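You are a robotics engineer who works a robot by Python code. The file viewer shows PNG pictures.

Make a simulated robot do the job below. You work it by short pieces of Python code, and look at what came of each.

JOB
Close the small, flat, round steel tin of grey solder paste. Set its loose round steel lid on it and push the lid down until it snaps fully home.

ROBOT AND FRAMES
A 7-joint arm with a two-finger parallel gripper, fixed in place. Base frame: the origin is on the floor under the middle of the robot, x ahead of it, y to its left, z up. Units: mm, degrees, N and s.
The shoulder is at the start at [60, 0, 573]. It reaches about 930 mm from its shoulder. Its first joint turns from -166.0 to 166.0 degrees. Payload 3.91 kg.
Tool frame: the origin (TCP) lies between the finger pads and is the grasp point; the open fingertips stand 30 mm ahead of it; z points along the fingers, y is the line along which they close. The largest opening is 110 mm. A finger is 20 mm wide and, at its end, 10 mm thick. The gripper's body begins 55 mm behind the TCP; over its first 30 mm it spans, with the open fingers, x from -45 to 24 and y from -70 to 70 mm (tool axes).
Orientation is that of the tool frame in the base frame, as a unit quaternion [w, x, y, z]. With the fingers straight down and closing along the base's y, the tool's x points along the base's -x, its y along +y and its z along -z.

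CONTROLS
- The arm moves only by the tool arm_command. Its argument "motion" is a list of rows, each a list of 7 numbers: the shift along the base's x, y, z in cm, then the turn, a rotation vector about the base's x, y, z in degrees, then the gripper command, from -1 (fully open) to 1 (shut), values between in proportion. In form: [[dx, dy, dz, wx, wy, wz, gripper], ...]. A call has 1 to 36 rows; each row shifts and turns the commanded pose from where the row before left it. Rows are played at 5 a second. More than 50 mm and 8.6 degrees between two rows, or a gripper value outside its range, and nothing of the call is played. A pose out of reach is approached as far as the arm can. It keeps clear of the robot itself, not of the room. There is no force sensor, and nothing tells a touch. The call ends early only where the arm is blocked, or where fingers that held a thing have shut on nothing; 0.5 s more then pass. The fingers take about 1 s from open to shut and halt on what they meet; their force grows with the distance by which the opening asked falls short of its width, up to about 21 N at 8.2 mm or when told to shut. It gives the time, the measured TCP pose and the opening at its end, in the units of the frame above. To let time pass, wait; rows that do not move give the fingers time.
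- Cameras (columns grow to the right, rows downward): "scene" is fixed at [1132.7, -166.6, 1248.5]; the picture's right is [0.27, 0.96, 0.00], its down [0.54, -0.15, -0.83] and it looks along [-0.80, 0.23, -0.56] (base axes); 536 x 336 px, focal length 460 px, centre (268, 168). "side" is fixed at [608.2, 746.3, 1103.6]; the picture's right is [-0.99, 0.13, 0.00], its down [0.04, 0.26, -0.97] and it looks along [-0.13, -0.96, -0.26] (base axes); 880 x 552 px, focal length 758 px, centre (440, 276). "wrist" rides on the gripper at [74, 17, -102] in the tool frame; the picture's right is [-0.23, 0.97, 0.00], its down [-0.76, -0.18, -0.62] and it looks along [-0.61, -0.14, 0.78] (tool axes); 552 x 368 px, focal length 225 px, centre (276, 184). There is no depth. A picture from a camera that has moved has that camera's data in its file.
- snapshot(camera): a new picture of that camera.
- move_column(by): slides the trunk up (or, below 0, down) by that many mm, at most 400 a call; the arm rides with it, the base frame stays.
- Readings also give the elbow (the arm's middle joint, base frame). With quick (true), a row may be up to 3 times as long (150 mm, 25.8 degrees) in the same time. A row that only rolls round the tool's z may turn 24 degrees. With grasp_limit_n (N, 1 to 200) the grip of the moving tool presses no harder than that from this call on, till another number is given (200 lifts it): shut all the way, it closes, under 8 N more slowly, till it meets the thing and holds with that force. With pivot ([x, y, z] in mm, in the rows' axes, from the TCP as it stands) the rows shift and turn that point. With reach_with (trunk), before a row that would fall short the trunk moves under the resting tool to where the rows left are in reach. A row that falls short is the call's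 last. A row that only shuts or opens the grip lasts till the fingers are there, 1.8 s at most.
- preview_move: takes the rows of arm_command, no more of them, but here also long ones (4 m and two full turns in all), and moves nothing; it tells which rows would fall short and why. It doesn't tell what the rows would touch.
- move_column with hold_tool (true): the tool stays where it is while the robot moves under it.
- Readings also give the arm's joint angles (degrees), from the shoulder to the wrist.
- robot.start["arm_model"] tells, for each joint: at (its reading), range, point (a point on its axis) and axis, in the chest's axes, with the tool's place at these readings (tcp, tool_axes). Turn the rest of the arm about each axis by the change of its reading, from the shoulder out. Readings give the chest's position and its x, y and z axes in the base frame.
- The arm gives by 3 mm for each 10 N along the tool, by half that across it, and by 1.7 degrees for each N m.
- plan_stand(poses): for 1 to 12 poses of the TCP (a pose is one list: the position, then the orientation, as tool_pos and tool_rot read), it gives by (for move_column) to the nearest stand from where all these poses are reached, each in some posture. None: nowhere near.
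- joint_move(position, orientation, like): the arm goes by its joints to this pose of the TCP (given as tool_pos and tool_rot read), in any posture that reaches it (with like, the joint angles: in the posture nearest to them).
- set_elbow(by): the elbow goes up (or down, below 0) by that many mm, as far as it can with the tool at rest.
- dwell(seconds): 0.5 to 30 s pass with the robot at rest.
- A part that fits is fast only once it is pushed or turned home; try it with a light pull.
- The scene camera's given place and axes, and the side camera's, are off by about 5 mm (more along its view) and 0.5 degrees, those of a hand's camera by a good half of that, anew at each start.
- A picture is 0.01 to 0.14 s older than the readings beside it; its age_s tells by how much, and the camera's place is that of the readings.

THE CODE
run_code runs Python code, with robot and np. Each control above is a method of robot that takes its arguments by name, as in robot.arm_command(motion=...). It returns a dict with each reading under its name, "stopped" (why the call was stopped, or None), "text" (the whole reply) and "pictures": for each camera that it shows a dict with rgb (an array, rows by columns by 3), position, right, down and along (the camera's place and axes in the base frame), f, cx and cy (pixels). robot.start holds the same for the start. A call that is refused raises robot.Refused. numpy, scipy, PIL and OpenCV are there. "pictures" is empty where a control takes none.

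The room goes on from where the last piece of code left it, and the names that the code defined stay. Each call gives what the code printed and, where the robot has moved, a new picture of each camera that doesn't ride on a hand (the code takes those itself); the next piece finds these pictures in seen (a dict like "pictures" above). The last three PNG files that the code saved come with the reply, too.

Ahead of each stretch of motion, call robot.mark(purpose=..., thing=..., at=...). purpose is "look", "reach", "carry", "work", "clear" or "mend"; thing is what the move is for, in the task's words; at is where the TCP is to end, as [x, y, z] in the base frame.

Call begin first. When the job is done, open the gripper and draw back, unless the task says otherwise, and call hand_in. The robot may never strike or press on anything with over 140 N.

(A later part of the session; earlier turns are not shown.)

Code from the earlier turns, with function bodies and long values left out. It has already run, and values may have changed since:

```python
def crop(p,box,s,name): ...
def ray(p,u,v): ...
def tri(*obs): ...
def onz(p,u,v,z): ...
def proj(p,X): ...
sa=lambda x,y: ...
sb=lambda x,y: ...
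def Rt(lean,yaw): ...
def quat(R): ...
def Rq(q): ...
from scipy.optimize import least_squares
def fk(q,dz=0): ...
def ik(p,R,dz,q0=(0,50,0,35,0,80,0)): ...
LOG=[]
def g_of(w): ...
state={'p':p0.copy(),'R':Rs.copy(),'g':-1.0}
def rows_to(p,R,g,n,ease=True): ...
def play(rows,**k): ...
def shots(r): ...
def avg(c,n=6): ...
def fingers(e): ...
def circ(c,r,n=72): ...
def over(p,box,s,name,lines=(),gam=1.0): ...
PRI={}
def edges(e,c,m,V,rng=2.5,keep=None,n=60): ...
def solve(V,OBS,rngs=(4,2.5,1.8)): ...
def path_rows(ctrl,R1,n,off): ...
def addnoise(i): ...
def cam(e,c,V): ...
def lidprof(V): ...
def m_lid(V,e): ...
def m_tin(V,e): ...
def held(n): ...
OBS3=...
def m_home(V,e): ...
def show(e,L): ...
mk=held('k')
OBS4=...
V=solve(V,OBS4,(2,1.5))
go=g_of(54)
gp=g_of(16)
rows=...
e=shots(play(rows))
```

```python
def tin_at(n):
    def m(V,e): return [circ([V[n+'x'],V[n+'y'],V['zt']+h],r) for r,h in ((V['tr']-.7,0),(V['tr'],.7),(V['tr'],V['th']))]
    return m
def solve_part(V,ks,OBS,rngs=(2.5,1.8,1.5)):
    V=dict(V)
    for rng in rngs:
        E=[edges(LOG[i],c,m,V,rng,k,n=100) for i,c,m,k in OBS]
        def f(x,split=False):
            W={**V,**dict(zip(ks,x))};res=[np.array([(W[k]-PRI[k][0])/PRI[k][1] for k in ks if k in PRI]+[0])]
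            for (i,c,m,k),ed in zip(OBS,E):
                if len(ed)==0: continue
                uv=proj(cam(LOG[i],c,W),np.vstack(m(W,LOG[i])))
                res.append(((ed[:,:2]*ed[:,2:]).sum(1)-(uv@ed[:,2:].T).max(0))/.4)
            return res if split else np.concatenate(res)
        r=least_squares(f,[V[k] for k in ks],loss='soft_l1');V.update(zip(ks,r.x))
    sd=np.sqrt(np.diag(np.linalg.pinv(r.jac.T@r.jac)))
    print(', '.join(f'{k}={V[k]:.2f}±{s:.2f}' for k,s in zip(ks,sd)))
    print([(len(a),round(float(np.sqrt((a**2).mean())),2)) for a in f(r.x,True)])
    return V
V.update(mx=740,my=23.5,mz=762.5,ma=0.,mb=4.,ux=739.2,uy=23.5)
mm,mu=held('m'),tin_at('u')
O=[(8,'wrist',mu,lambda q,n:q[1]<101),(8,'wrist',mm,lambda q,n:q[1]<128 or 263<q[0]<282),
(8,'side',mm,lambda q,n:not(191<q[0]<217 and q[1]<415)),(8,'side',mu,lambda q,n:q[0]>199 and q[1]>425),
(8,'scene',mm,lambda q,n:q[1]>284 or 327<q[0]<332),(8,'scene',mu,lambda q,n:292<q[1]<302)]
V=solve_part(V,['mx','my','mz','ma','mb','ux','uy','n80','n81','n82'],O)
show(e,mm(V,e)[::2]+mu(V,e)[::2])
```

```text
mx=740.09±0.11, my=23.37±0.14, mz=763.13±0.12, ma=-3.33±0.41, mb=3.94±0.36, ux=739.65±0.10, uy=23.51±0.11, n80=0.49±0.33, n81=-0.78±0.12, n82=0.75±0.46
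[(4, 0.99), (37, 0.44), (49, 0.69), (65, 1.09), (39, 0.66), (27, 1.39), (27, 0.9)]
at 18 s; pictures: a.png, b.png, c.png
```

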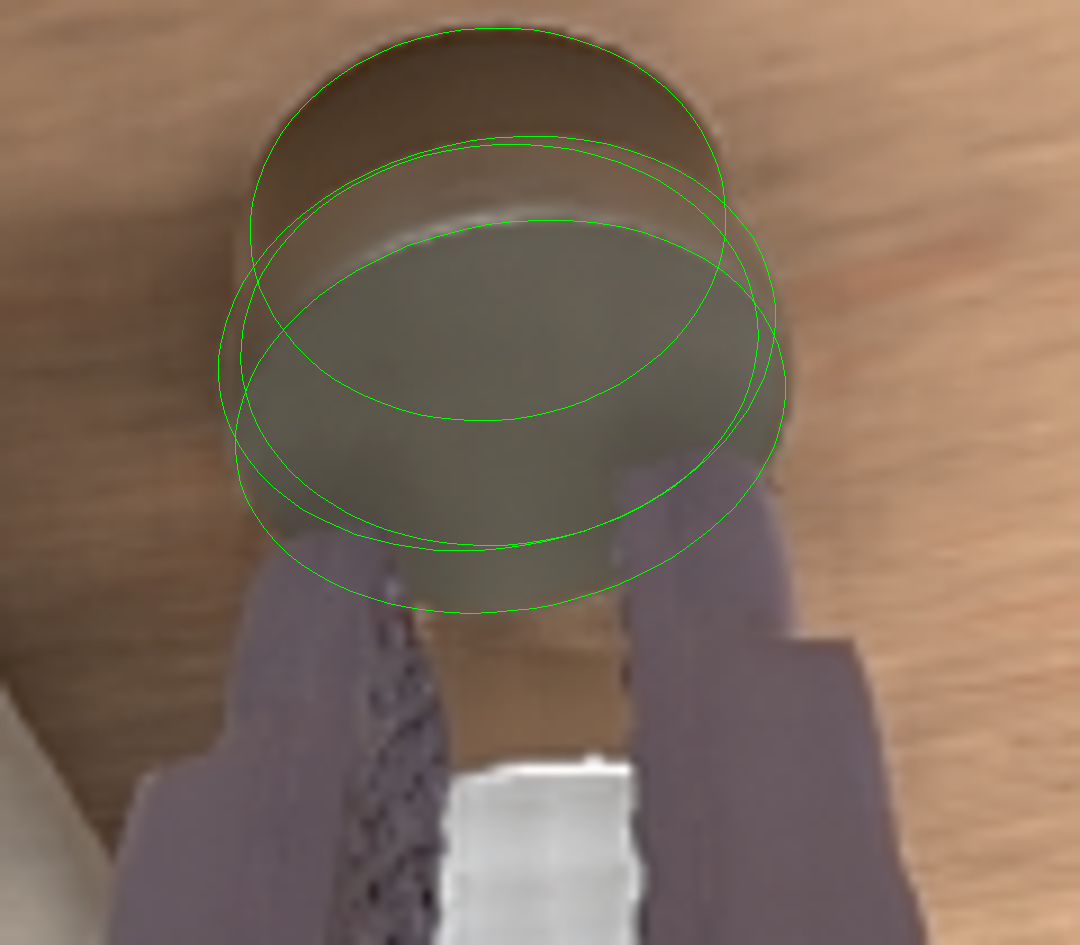

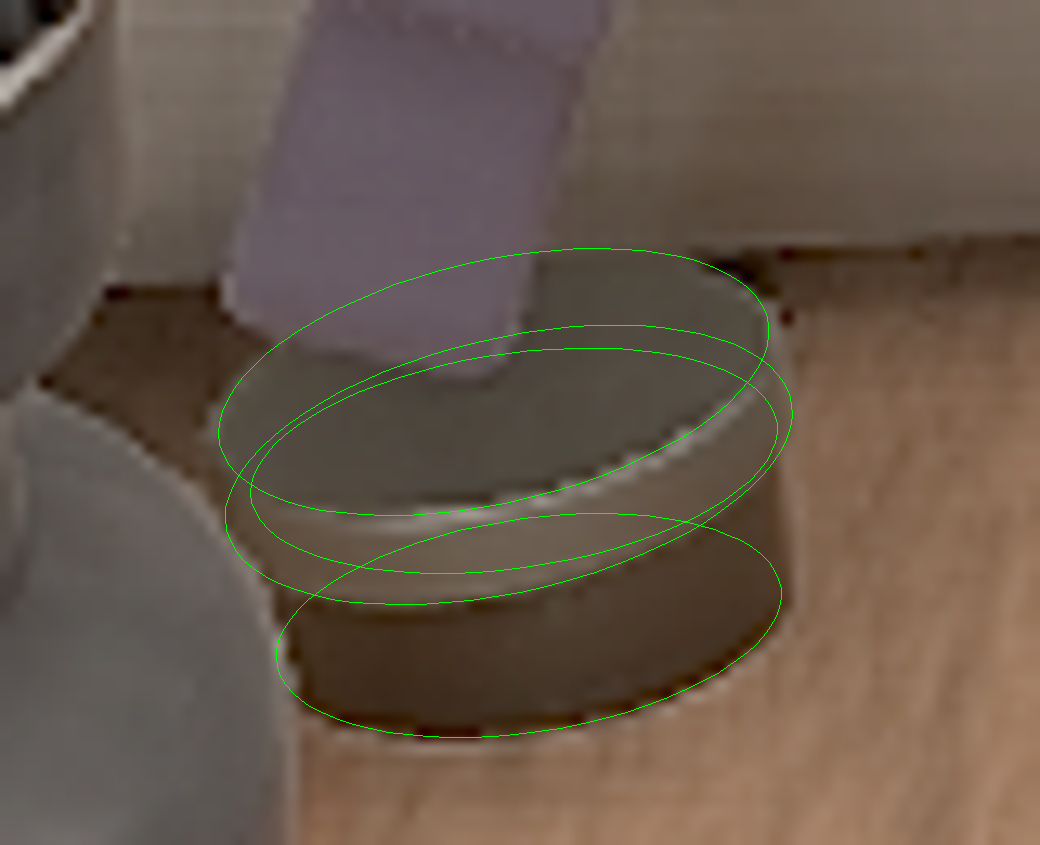

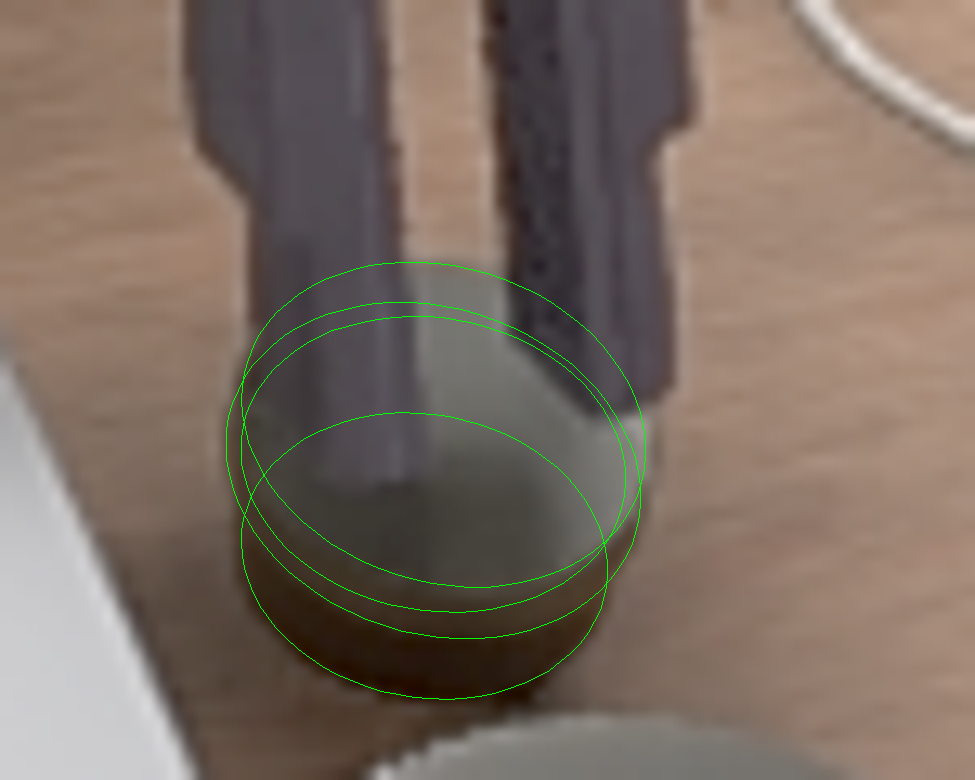

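```python
robot.mark(purpose='work',thing='steel lid',at=[738.8,24.6,796.0])
rows=[[0,0,-.25,0,0,0,gp],[0,0,-.2,0,0,0,gp],[0,0,-.15,0,0,0,gp]]+[[.042,0,-.283,0,0,0,gp]]*6
e=shots(play(rows));e['i']=9;addnoise(9)
for c in ('scene','side','wrist'): e[c]=avg(c)
print('low corner',e['p']+e['R']@[10,0,30])
show(e,mk(V,e)[::2]+mu(V,e)[:1])
```

```text
t: 20.2
tool_pos: [737.7, 24.3, 798.7]
tool_rot: [0.181, -0.026, 0.983, 0.001]
grip_width: 16.5
joint angles: [-11.5, 42.6, -27.5, 37.7, 21.3, 81.9, -8.0]
elbow: [337.3, 38.6, 880.9]
joints allow a turn about the tool's z of: [190.0, -170.0]
trunk travel left (down, up): [-183.0, 7.0]
chest position: [0.6, -0.2, 628.3]
chest axes: [[1.0, 0.0, 0.0003], [0.0, 1.0, -0.0011], [-0.0003, 0.0011, 1.0]]
cmd [741.47  24.54 783.68] err [-3.77 -0.24 15.02] [-0.38 -0.88 -0.05]
low corner [739.04565736  24.13375462 767.10630492]
at 20 s; pictures: scene, side, a.png, b.png, c.png
```

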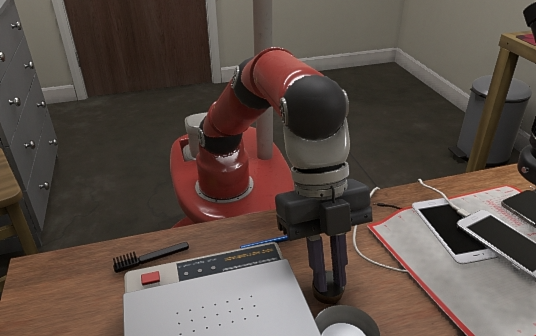

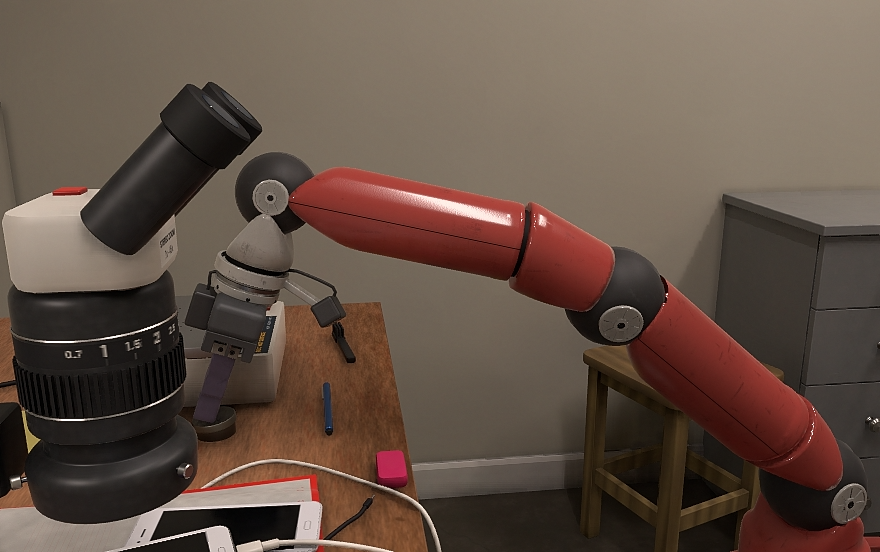

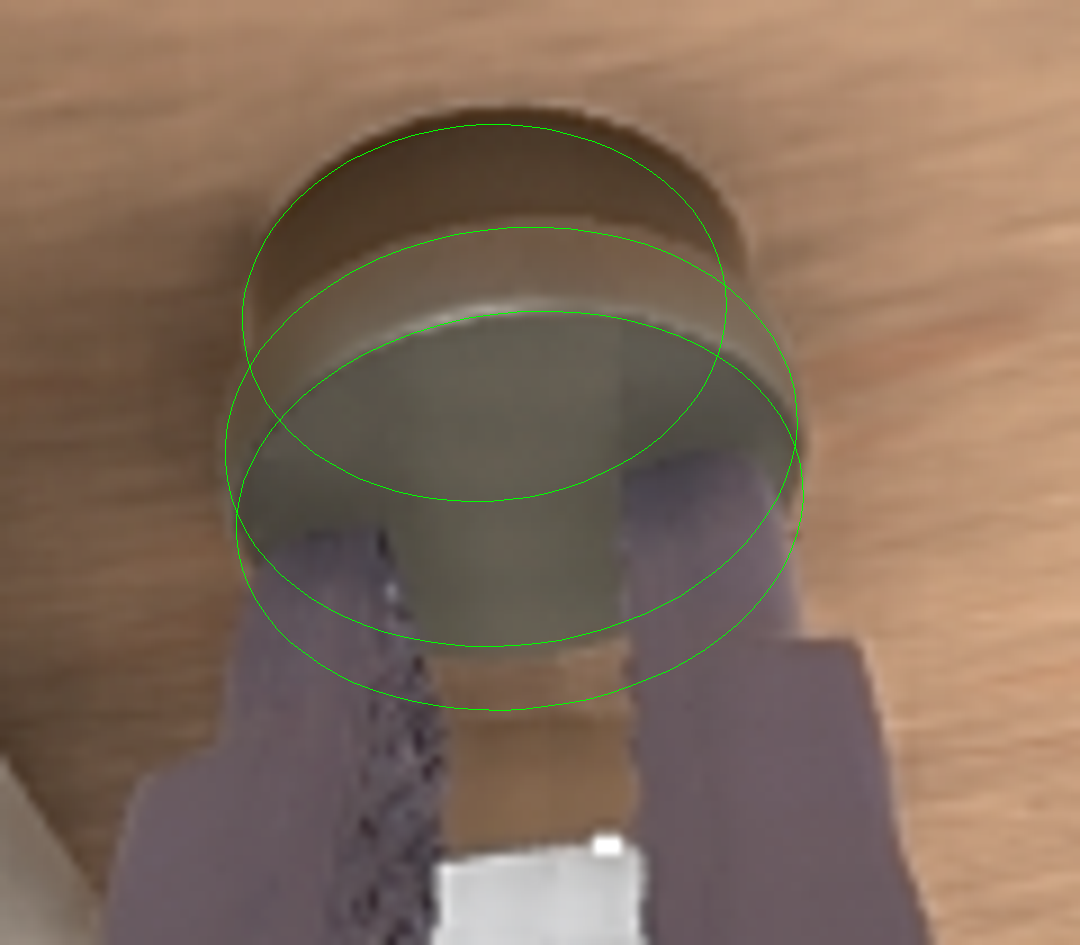

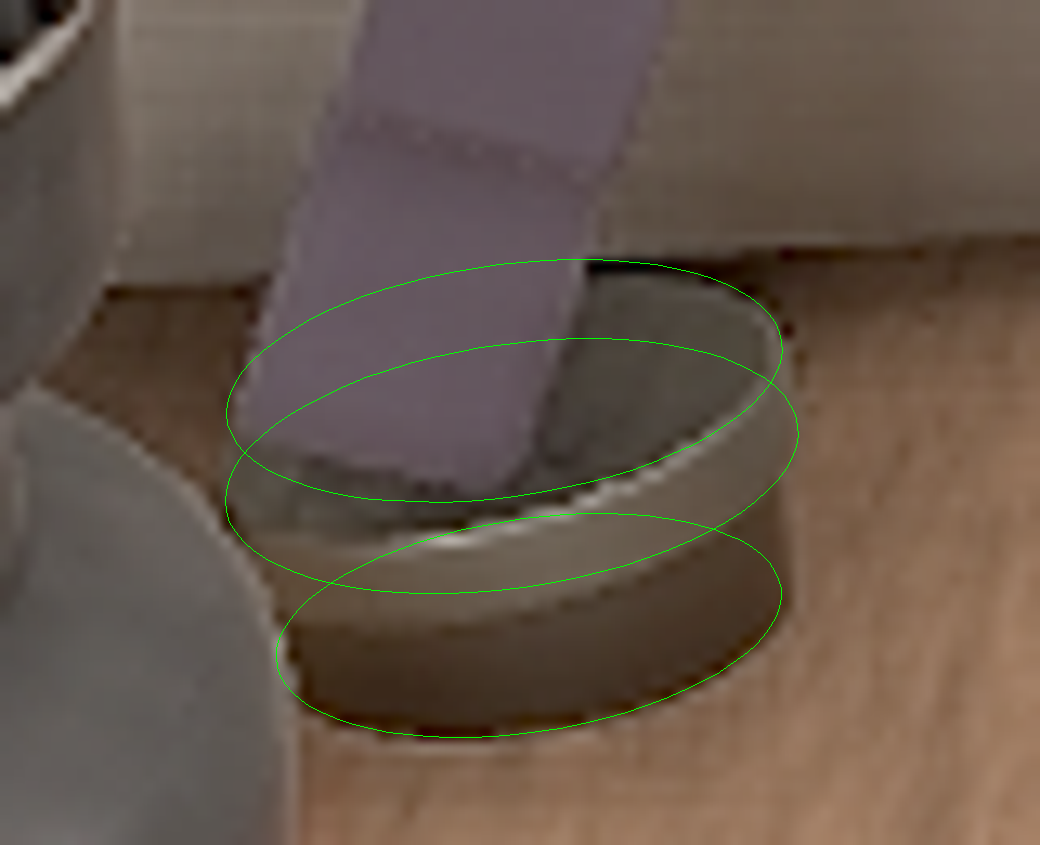

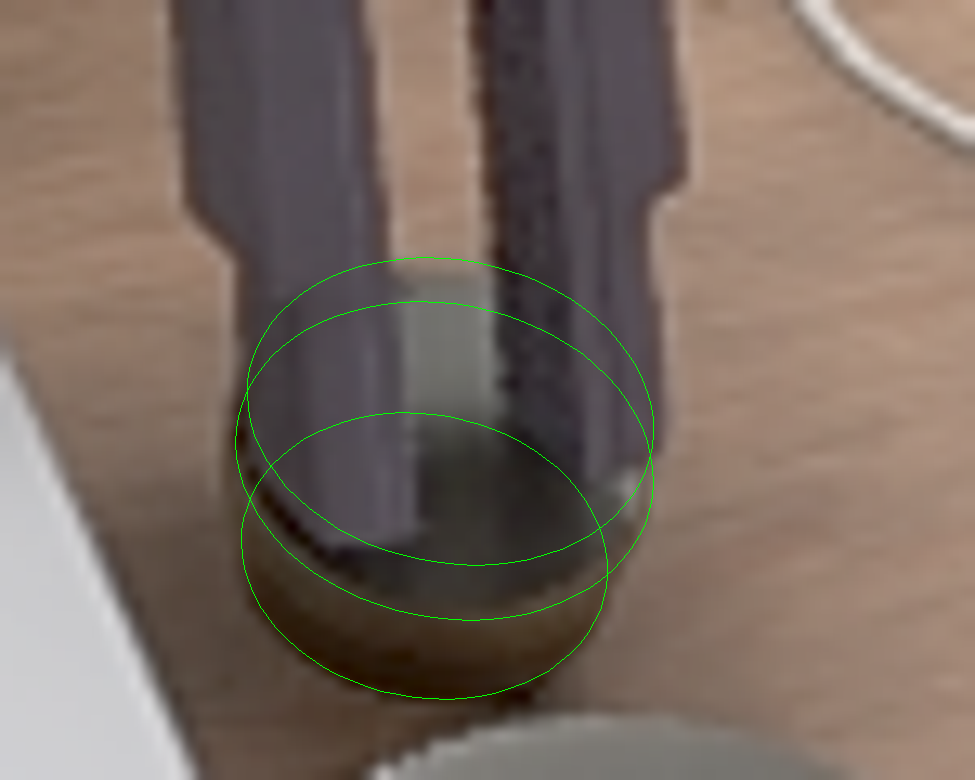

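```python
V.update(px=740,py=23.5,pz=761.3,pa=-1.,pb=7.,vx=739.6,vy=23.5,n90=1.,n91=-1.2,n92=1.)
mp,mv=held('p'),tin_at('v')
O=[(9,'wrist',mv,lambda q,n:q[1]<110),(9,'wrist',mp,lambda q,n:q[1]<130 or 264<q[0]<282),
(9,'side',mp,lambda q,n:not(191<q[0]<221 and q[1]<419)),(9,'side',mv,lambda q,n:q[0]>199 and q[1]>425),
(9,'scene',mp,lambda q,n:q[1]>288 or 327<q[0]<331),(9,'scene',mv,lambda q,n:294<q[1]<302)]
V=solve_part(V,['px','py','pz','pa','pb','vx','vy','n90','n91','n92'],O)
show(e,mp(V,e)[::2]+mv(V,e)[::2])
```

```text
px=739.55±0.12, py=23.11±0.17, pz=761.22±0.13, pa=-3.01±0.42, pb=6.99±0.34, vx=739.56±0.10, vy=23.69±0.12, n90=0.77±0.33, n91=-1.20±0.14, n92=0.32±0.42
[(4, 1.22), (37, 0.38), (45, 0.72), (65, 1.3), (40, 0.63), (18, 1.6), (23, 0.83)]
at 20 s; pictures: a.png, b.png, c.png
```

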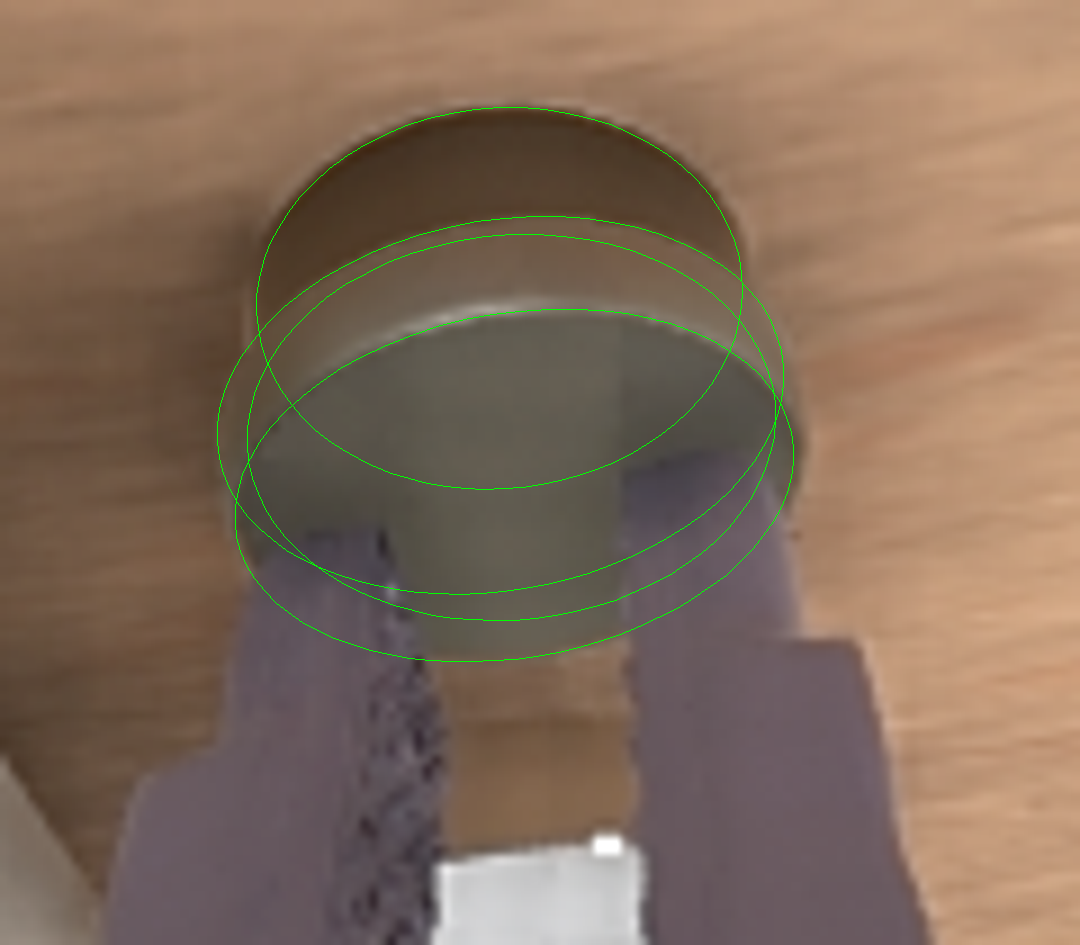

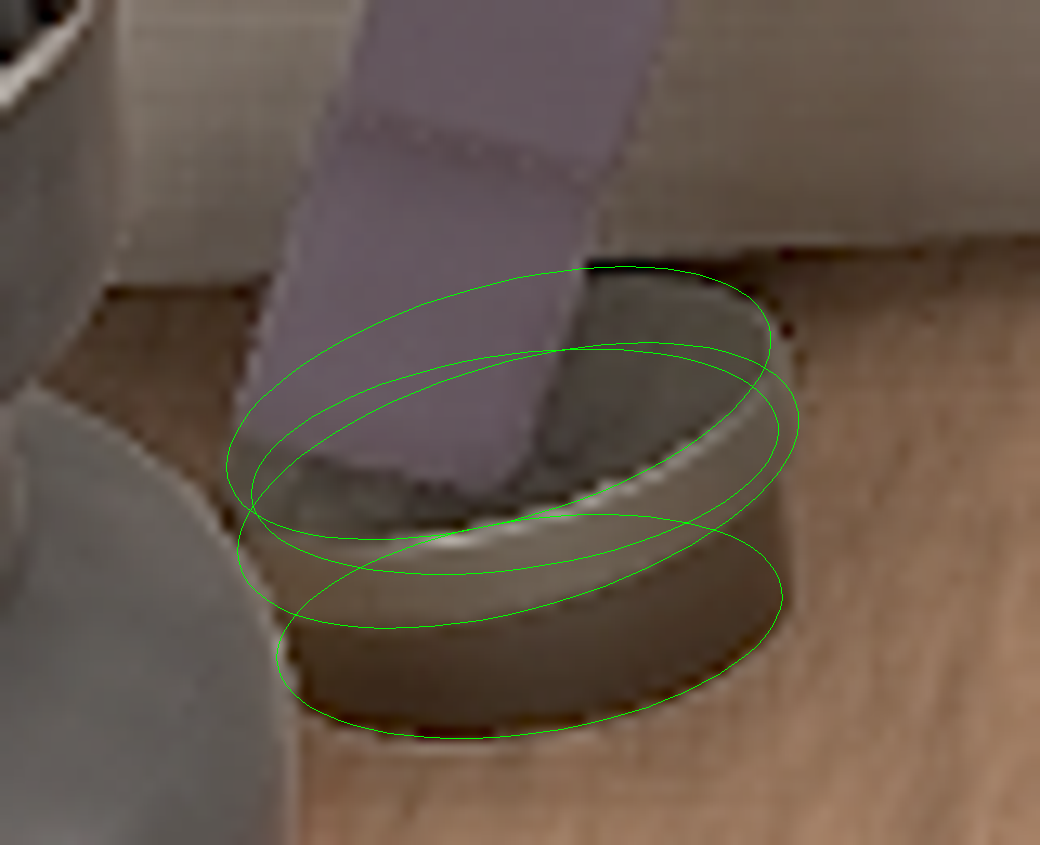

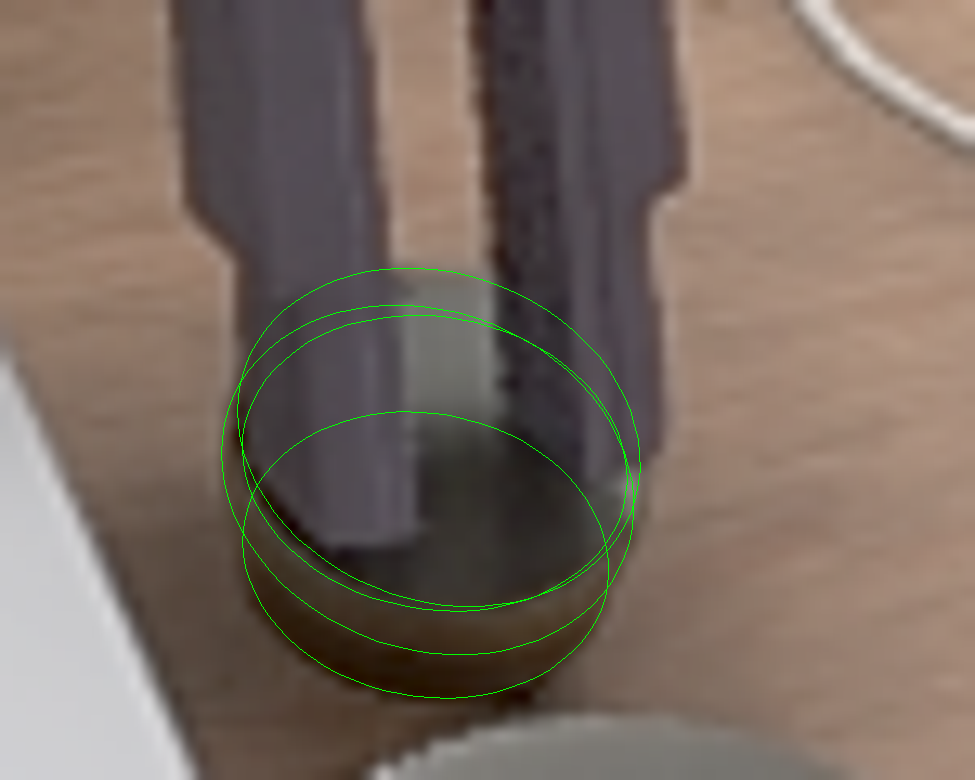

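```python
robot.mark(purpose='work',thing='steel lid',at=[737.5,24.4,795.0])
e=shots(play([[-.02,0,-.175,0,0,0,gp]]*4));e['i']=10;addnoise(10)
for c in ('scene','side','wrist'): e[c]=avg(c)
print('low corner',e['p']+e['R']@[10,0,30])
show(e,mp(V,e)[::2]+mv(V,e)[:1])
```

```text
t: 21.2
tool_pos: [737.3, 23.6, 796.8]
tool_rot: [0.185, -0.023, 0.982, 0.003]
grip_width: 16.5
joint angles: [-12.1, 41.4, -27.5, 40.5, 21.2, 79.8, -8.5]
elbow: [329.2, 42.0, 887.9]
joints allow a turn about the tool's z of: [190.0, -170.0]
trunk travel left (down, up): [-183.0, 7.0]
chest position: [0.4, -0.2, 628.3]
chest axes: [[1.0, 0.0, 0.0008], [0.0, 1.0, -0.0011], [-0.0008, 0.0011, 1.0]]
cmd [740.67  24.54 776.68] err [-3.37 -0.94 20.12] [-0.08 -1.34 -0.34]
low corner [738.90173238  23.59143218 765.21781547]
at 21 s; pictures: scene, side, a.png, b.png, c.png
```

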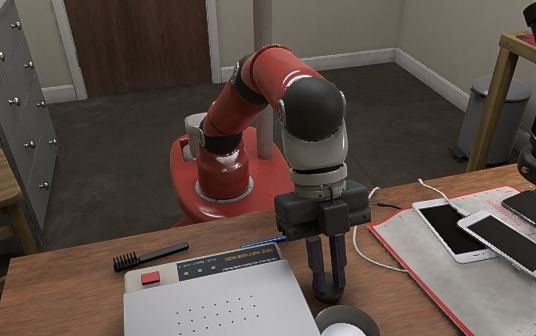

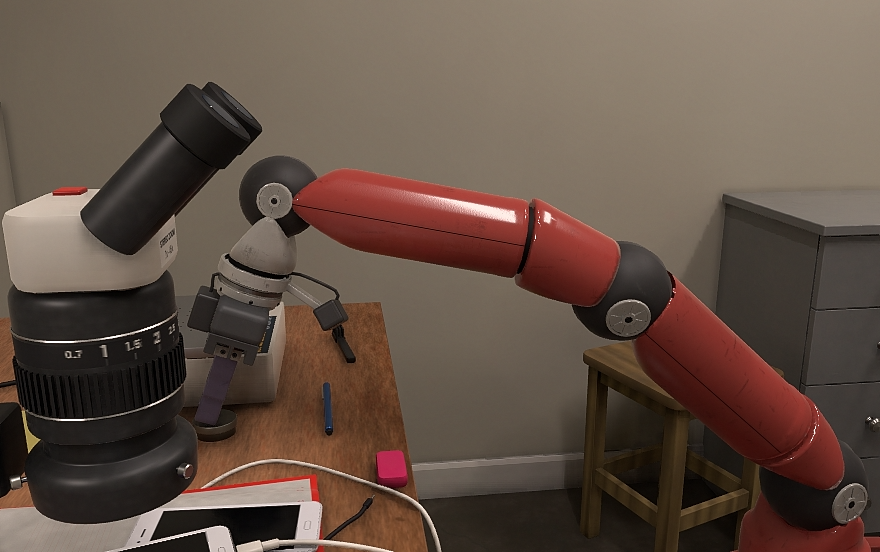

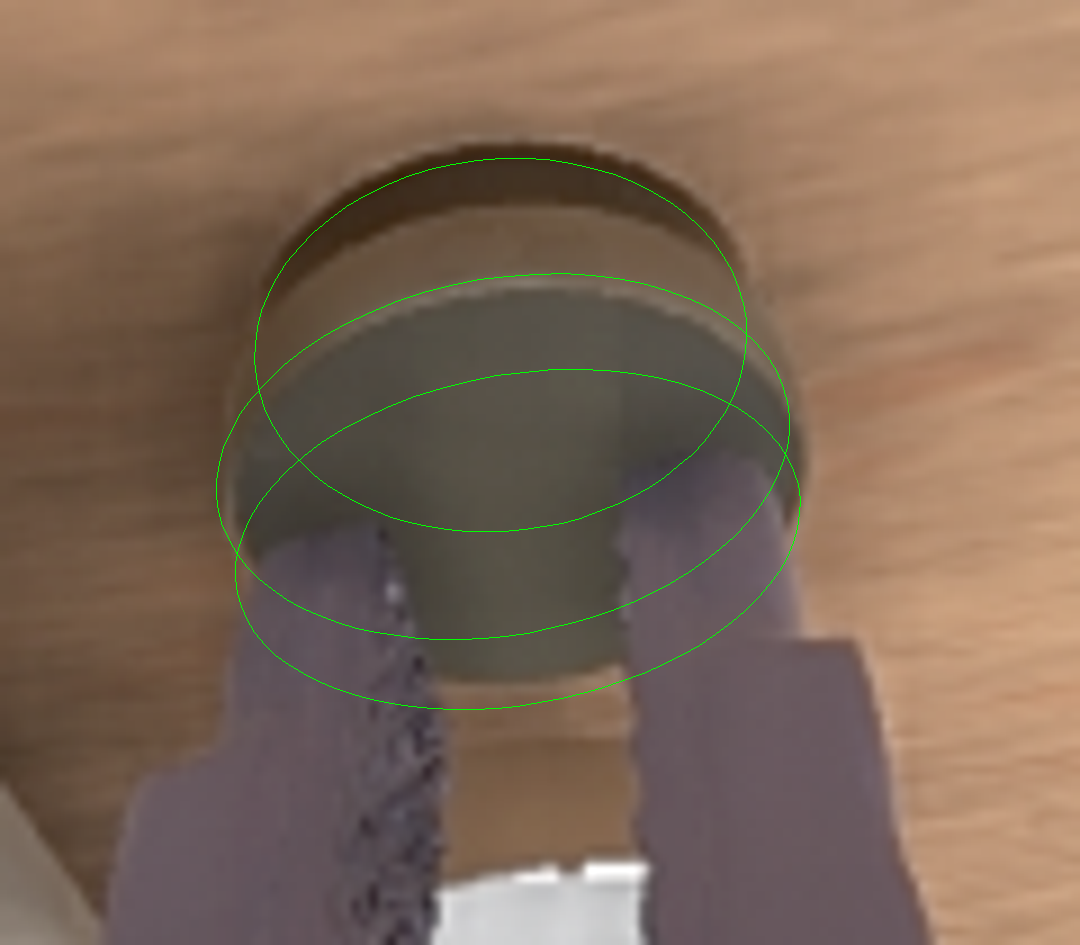

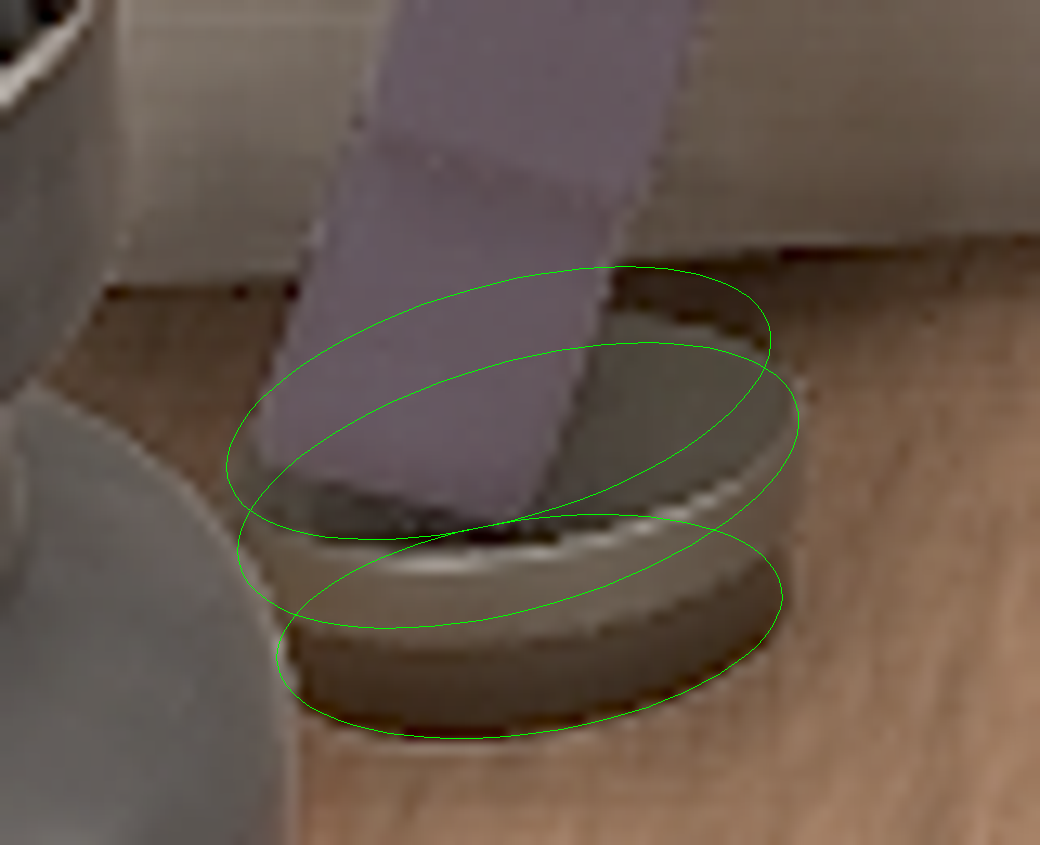

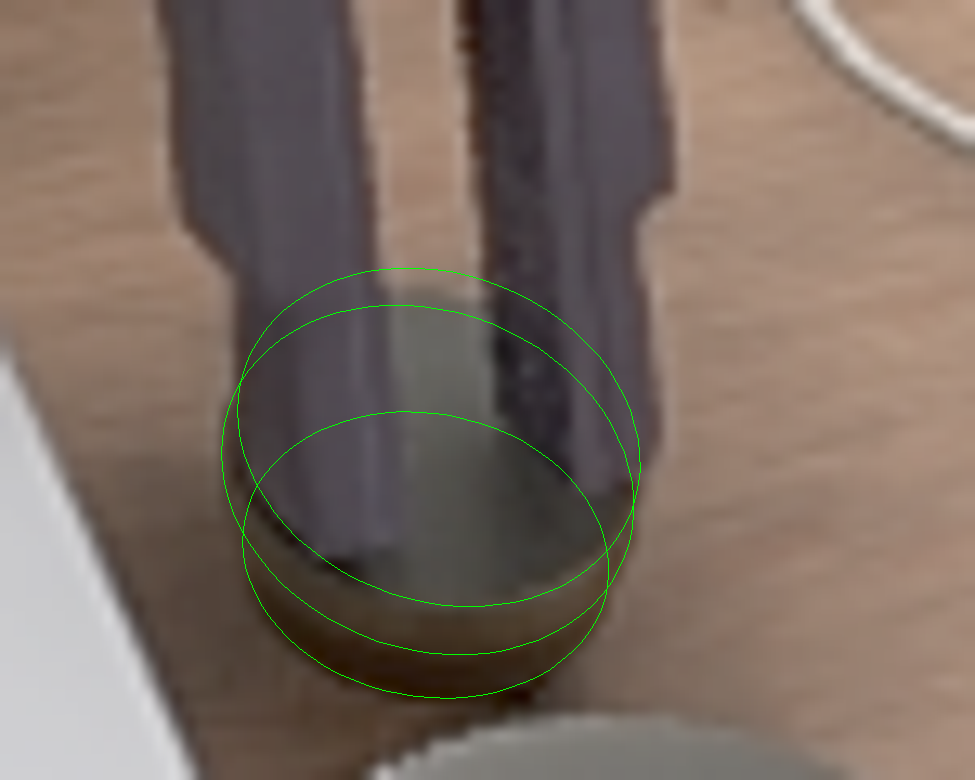

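```python
V.update(qx=739.2,qy=23.5,qz=758.5,qa=0.,qb=0.,wx=739.4,wy=23.6,n100=1.,n101=0.,n102=.6)
mq,mw=held('q'),tin_at('w')
O=[(10,'wrist',mw,lambda q,n:q[1]<110),(10,'wrist',mq,lambda q,n:(q[1]<134 and q[0]>244) or 264<q[0]<282),
(10,'side',mq,lambda q,n:not(q[0]<223 and q[1]<420) and q[0]>197),(10,'side',mw,lambda q,n:q[0]>199 and q[1]>430),
(10,'scene',mq,lambda q,n:q[1]>288 or 326<q[0]<331),(10,'scene',mw,lambda q,n:296<q[1]<302)]
V=solve_part(V,['qx','qy','qz','qa','qb','wx','wy','n100','n101','n102'],O)
print('lid top over table',V['qz']+V['lh']-V['zt'],'tin h',V['th'],'lid h',V['lh'])
show(e,mq(V,e)[::2]+mw(V,e)[::2])
```

```text
qx=739.41±0.12, qy=23.67±0.15, qz=758.61±0.10, qa=-0.66±0.30, qb=0.11±0.35, wx=739.54±0.11, wy=23.98±0.13, n100=0.21±0.35, n101=-0.10±0.14, n102=1.10±0.44
[(4, 0.94), (34, 0.32), (51, 0.51), (55, 0.76), (36, 0.53), (24, 1.16), (18, 1.02)]
lid top over table 16.38540500908732 tin h 13.986162138567718 lid h 7.235870363930822
at 21 s; pictures: a.png, b.png, c.png
```

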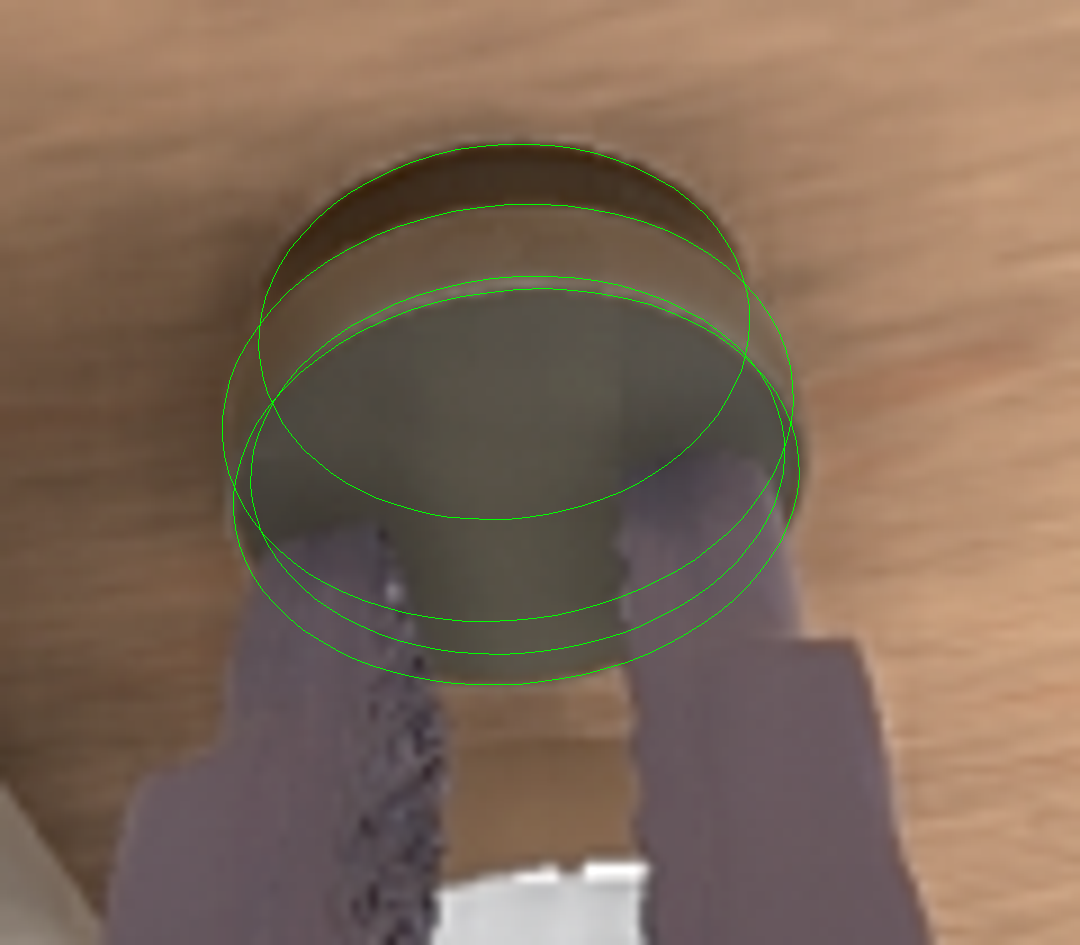

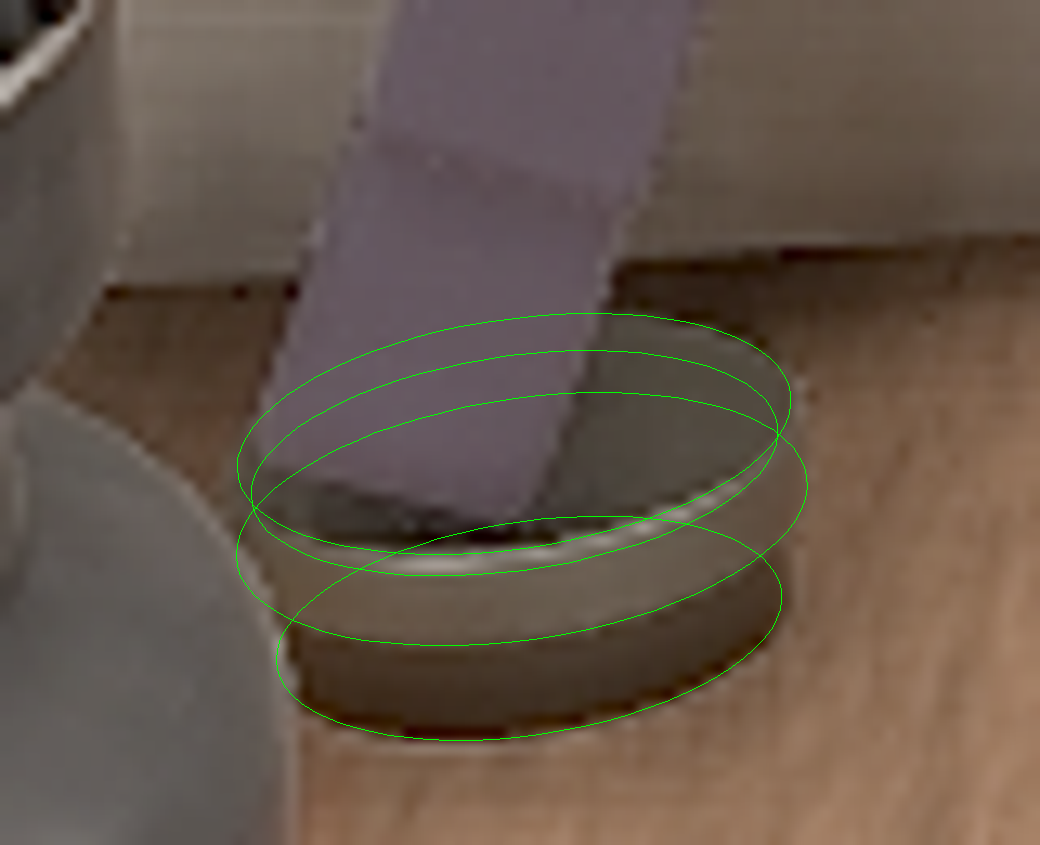

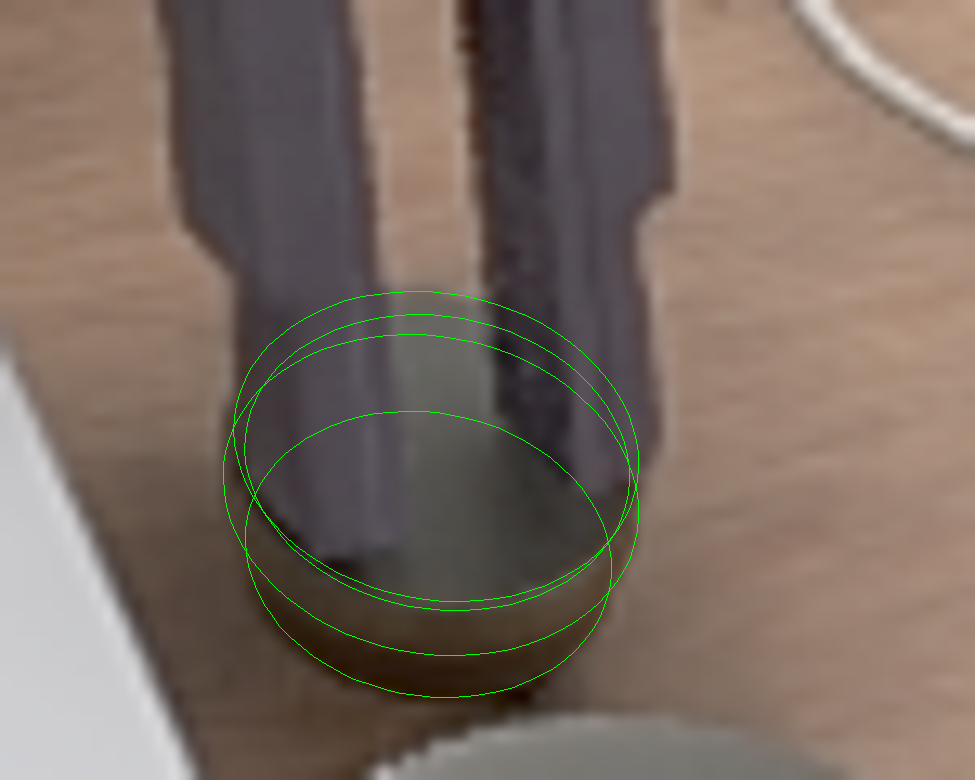

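```python
robot.mark(purpose='work',thing='steel lid',at=[737.3,23.8,796.0])
e=shots(play([[.03,0,-.18,0,0,0,gp]]*3));e['i']=11;addnoise(11)
for c in ('scene','side','wrist'): e[c]=avg(c)
O=[(11,)+o[1:] for o in O]
V2=solve_part(V,['n110','n111','n112'],O[:2],(4,3))
V2=solve_part(V2,['qx','qy','qz','qa','qb','wx','wy','n110','n111','n112'],O)
V=V2
show(e,mq(V,e)[::2]+mw(V,e)[:1])
```

```text
t: 22.1
tool_pos: [736.9, 23.7, 796.7]
tool_rot: [0.189, -0.024, 0.982, 0.004]
grip_width: 16.5
joint angles: [-12.3, 41.1, -27.5, 41.3, 21.1, 79.0, -8.5]
elbow: [331.1, 41.2, 886.5]
joints allow a turn about the tool's z of: [190.0, -170.0]
trunk travel left (down, up): [-183.0, 7.0]
chest position: [-1.3, 0.3, 627.9]
chest axes: [[1.0, -0.0001, 0.0019], [0.0001, 1.0, -0.001], [-0.0019, 0.001, 1.0]]
cmd [741.57  24.54 771.28] err [-4.67 -0.84 25.42] [ 0.02 -1.79 -0.21]
n110=0.29±0.24, n111=-1.13±0.07, n112=-1.27±0.29
[(4, 1.44), (34, 0.29), (47, 1.84)]
qx=739.41±0.12, qy=23.86±0.16, qz=758.71±0.11, qa=-0.70±0.30, qb=-0.72±0.34, wx=739.45±0.11, wy=24.11±0.13, n110=-0.39±0.35, n111=-0.98±0.15, n112=-0.57±0.42
[(4, 1.0), (34, 0.36), (50, 0.6), (55, 0.7), (36, 0.55), (24, 1.24), (18, 1.12)]
at 22 s; pictures: scene, side, a.png, b.png, c.png
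```

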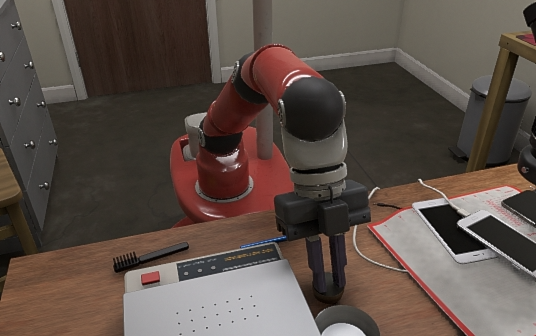

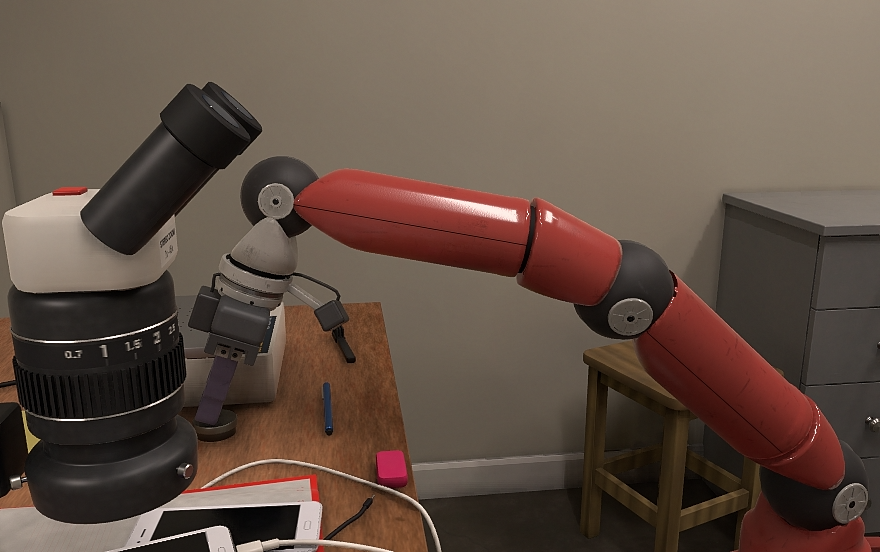

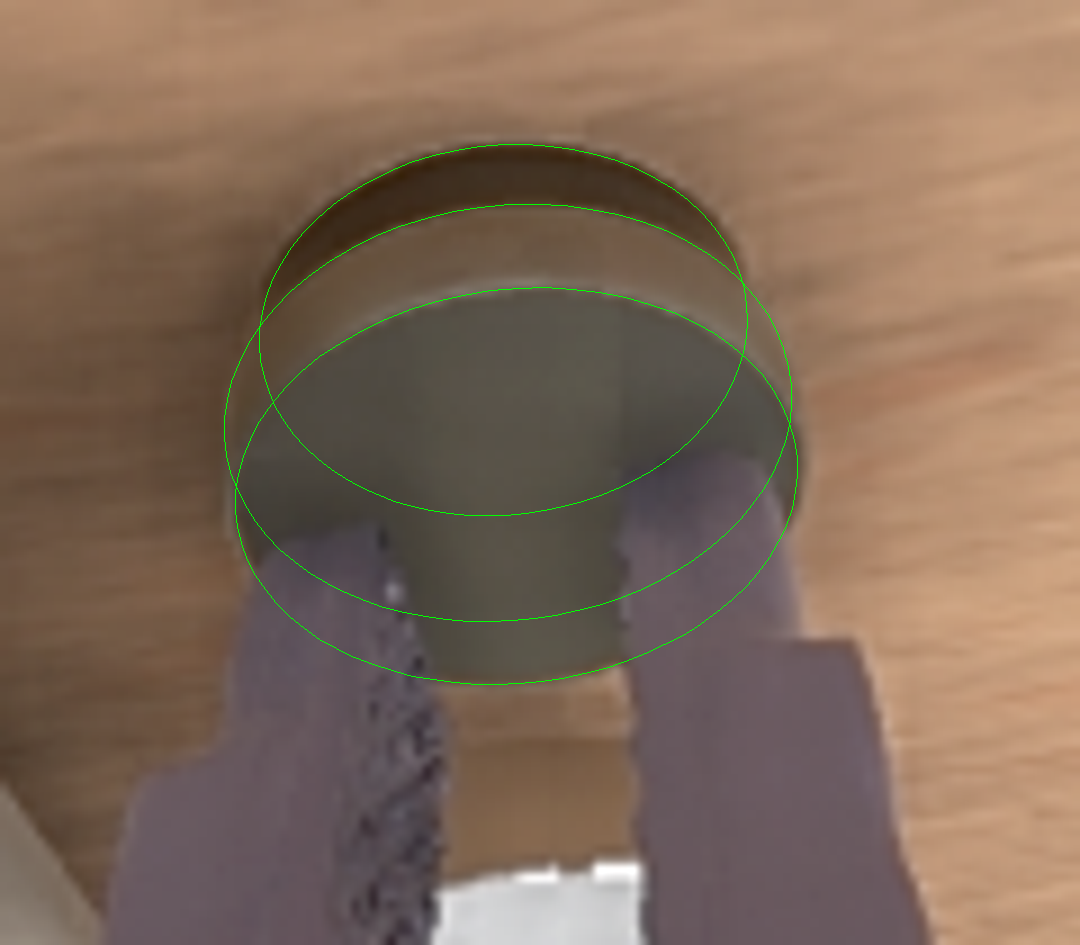

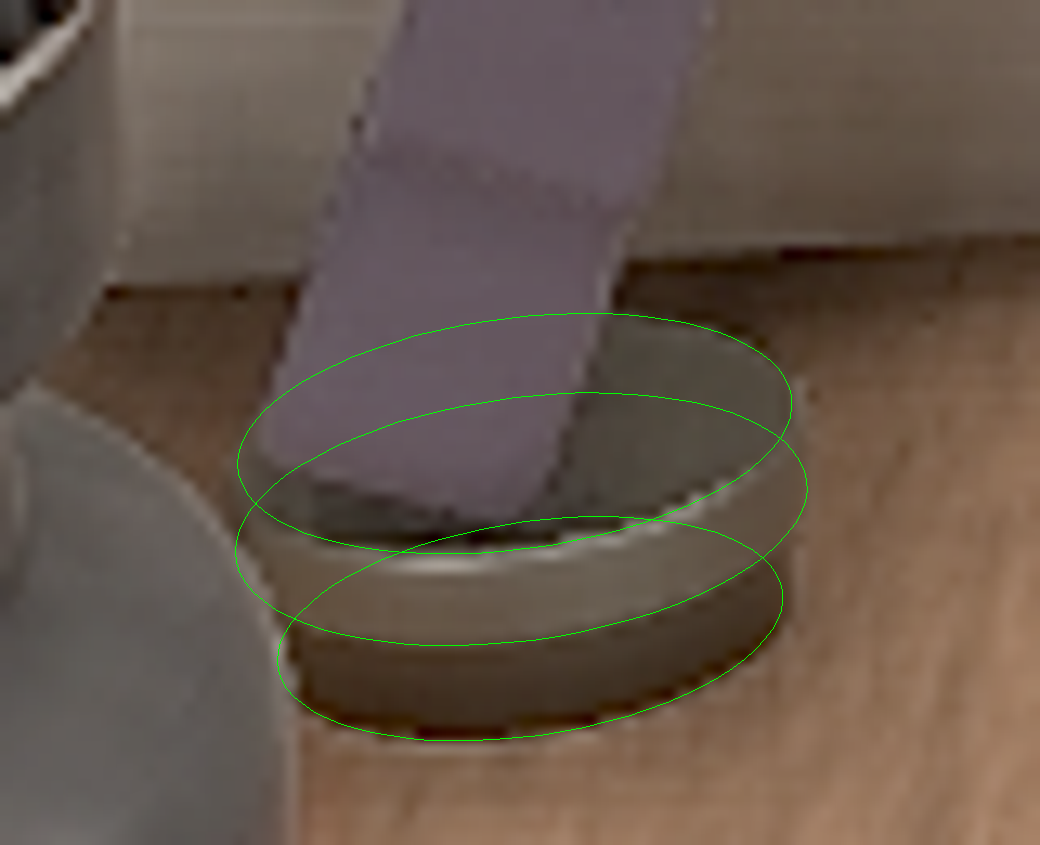

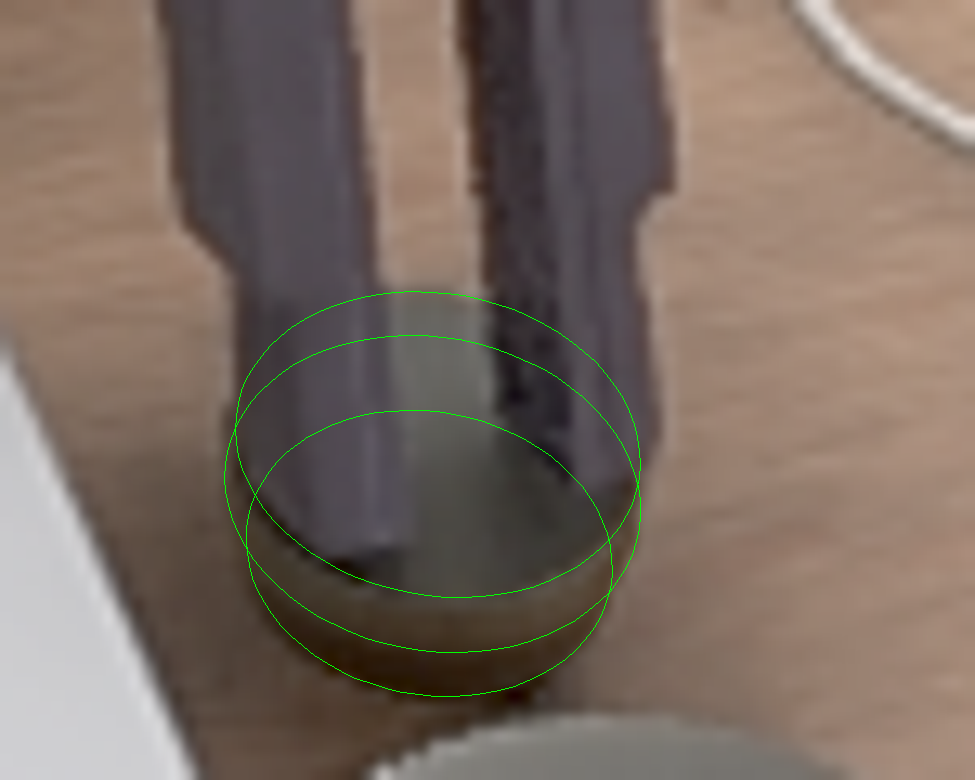

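```python
robot.mark(purpose='reach',thing='steel lid (its sides, for the pull check)',at=[733.7,24.5,790.0])
rows=rows_to([738.3,24.5,799.0],state['R'],gp,5)+[[0,0,0,0,0,0,go]]
d=(np.array([734.4,24.4,788.6])-[738.3,24.5,799.0])/10
rows+=[[*map(float,d*f),0,0,0,go] for f in (.35,.4,.25)]+[[0,0,0,0,0,0,go],[0,0,0,0,0,0,1]]
r=play(rows,grasp_limit_n=12)
if 41<r['grip_width']<46:
    robot.mark(purpose='work',thing='steel lid (light pull)',at=[733.7,24.5,798.0])
    r=play([[0,0,.25,0,0,0,1],[0,0,.3,0,0,0,1],[0,0,.25,0,0,0,1]])
e=shots(r);e['i']=12;addnoise(12)
for c in ('scene','side','wrist'): e[c]=avg(c)
show(e,mq(V,e)[::2]+mw(V,e)[:1])
```

```text
t: 25.7
tool_pos: [732.4, 24.4, 790.2]
tool_rot: [0.173, -0.024, 0.985, 0.005]
grip_width: 44.3
joint angles: [-12.6, 40.3, -27.1, 42.8, 20.6, 79.8, -8.6]
elbow: [324.9, 38.7, 891.3]
joints allow a turn about the tool's z of: [190.0, -170.0]
trunk travel left (down, up): [-183.0, 7.0]
chest position: [2.7, 0.9, 627.4]
chest axes: [[1.0, 0.0, -0.0033], [0.0, 1.0, -0.0014], [0.0033, 0.0014, 1.0]]
cmd [734.4  24.4 788.6] err [-2.   0.   1.6] [ 0.08  0.08 -0.19]
t: 26.6
tool_pos: [733.4, 24.6, 798.6]
tool_rot: [0.173, -0.023, 0.985, 0.004]
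grip_width: 44.6
joint angles: [-11.8, 41.1, -26.9, 39.8, 20.8, 81.8, -8.1]
elbow: [331.9, 37.8, 889.0]
joints allow a turn about the tool's z of: [190.0, -170.0]
trunk travel left (down, up): [-183.0, 7.0]
chest position: [2.6, 0.9, 627.5]
chest axes: [[1.0, 0.0, -0.0032], [0.0, 1.0, -0.0014], [0.0032, 0.0014, 1.0]]
cmd [734.4  24.4 796.6] err [-1.   0.2  2. ] [-0.01  0.08 -0.33]
at 29 s; pictures: scene, side, a.png, b.png, c.png
```

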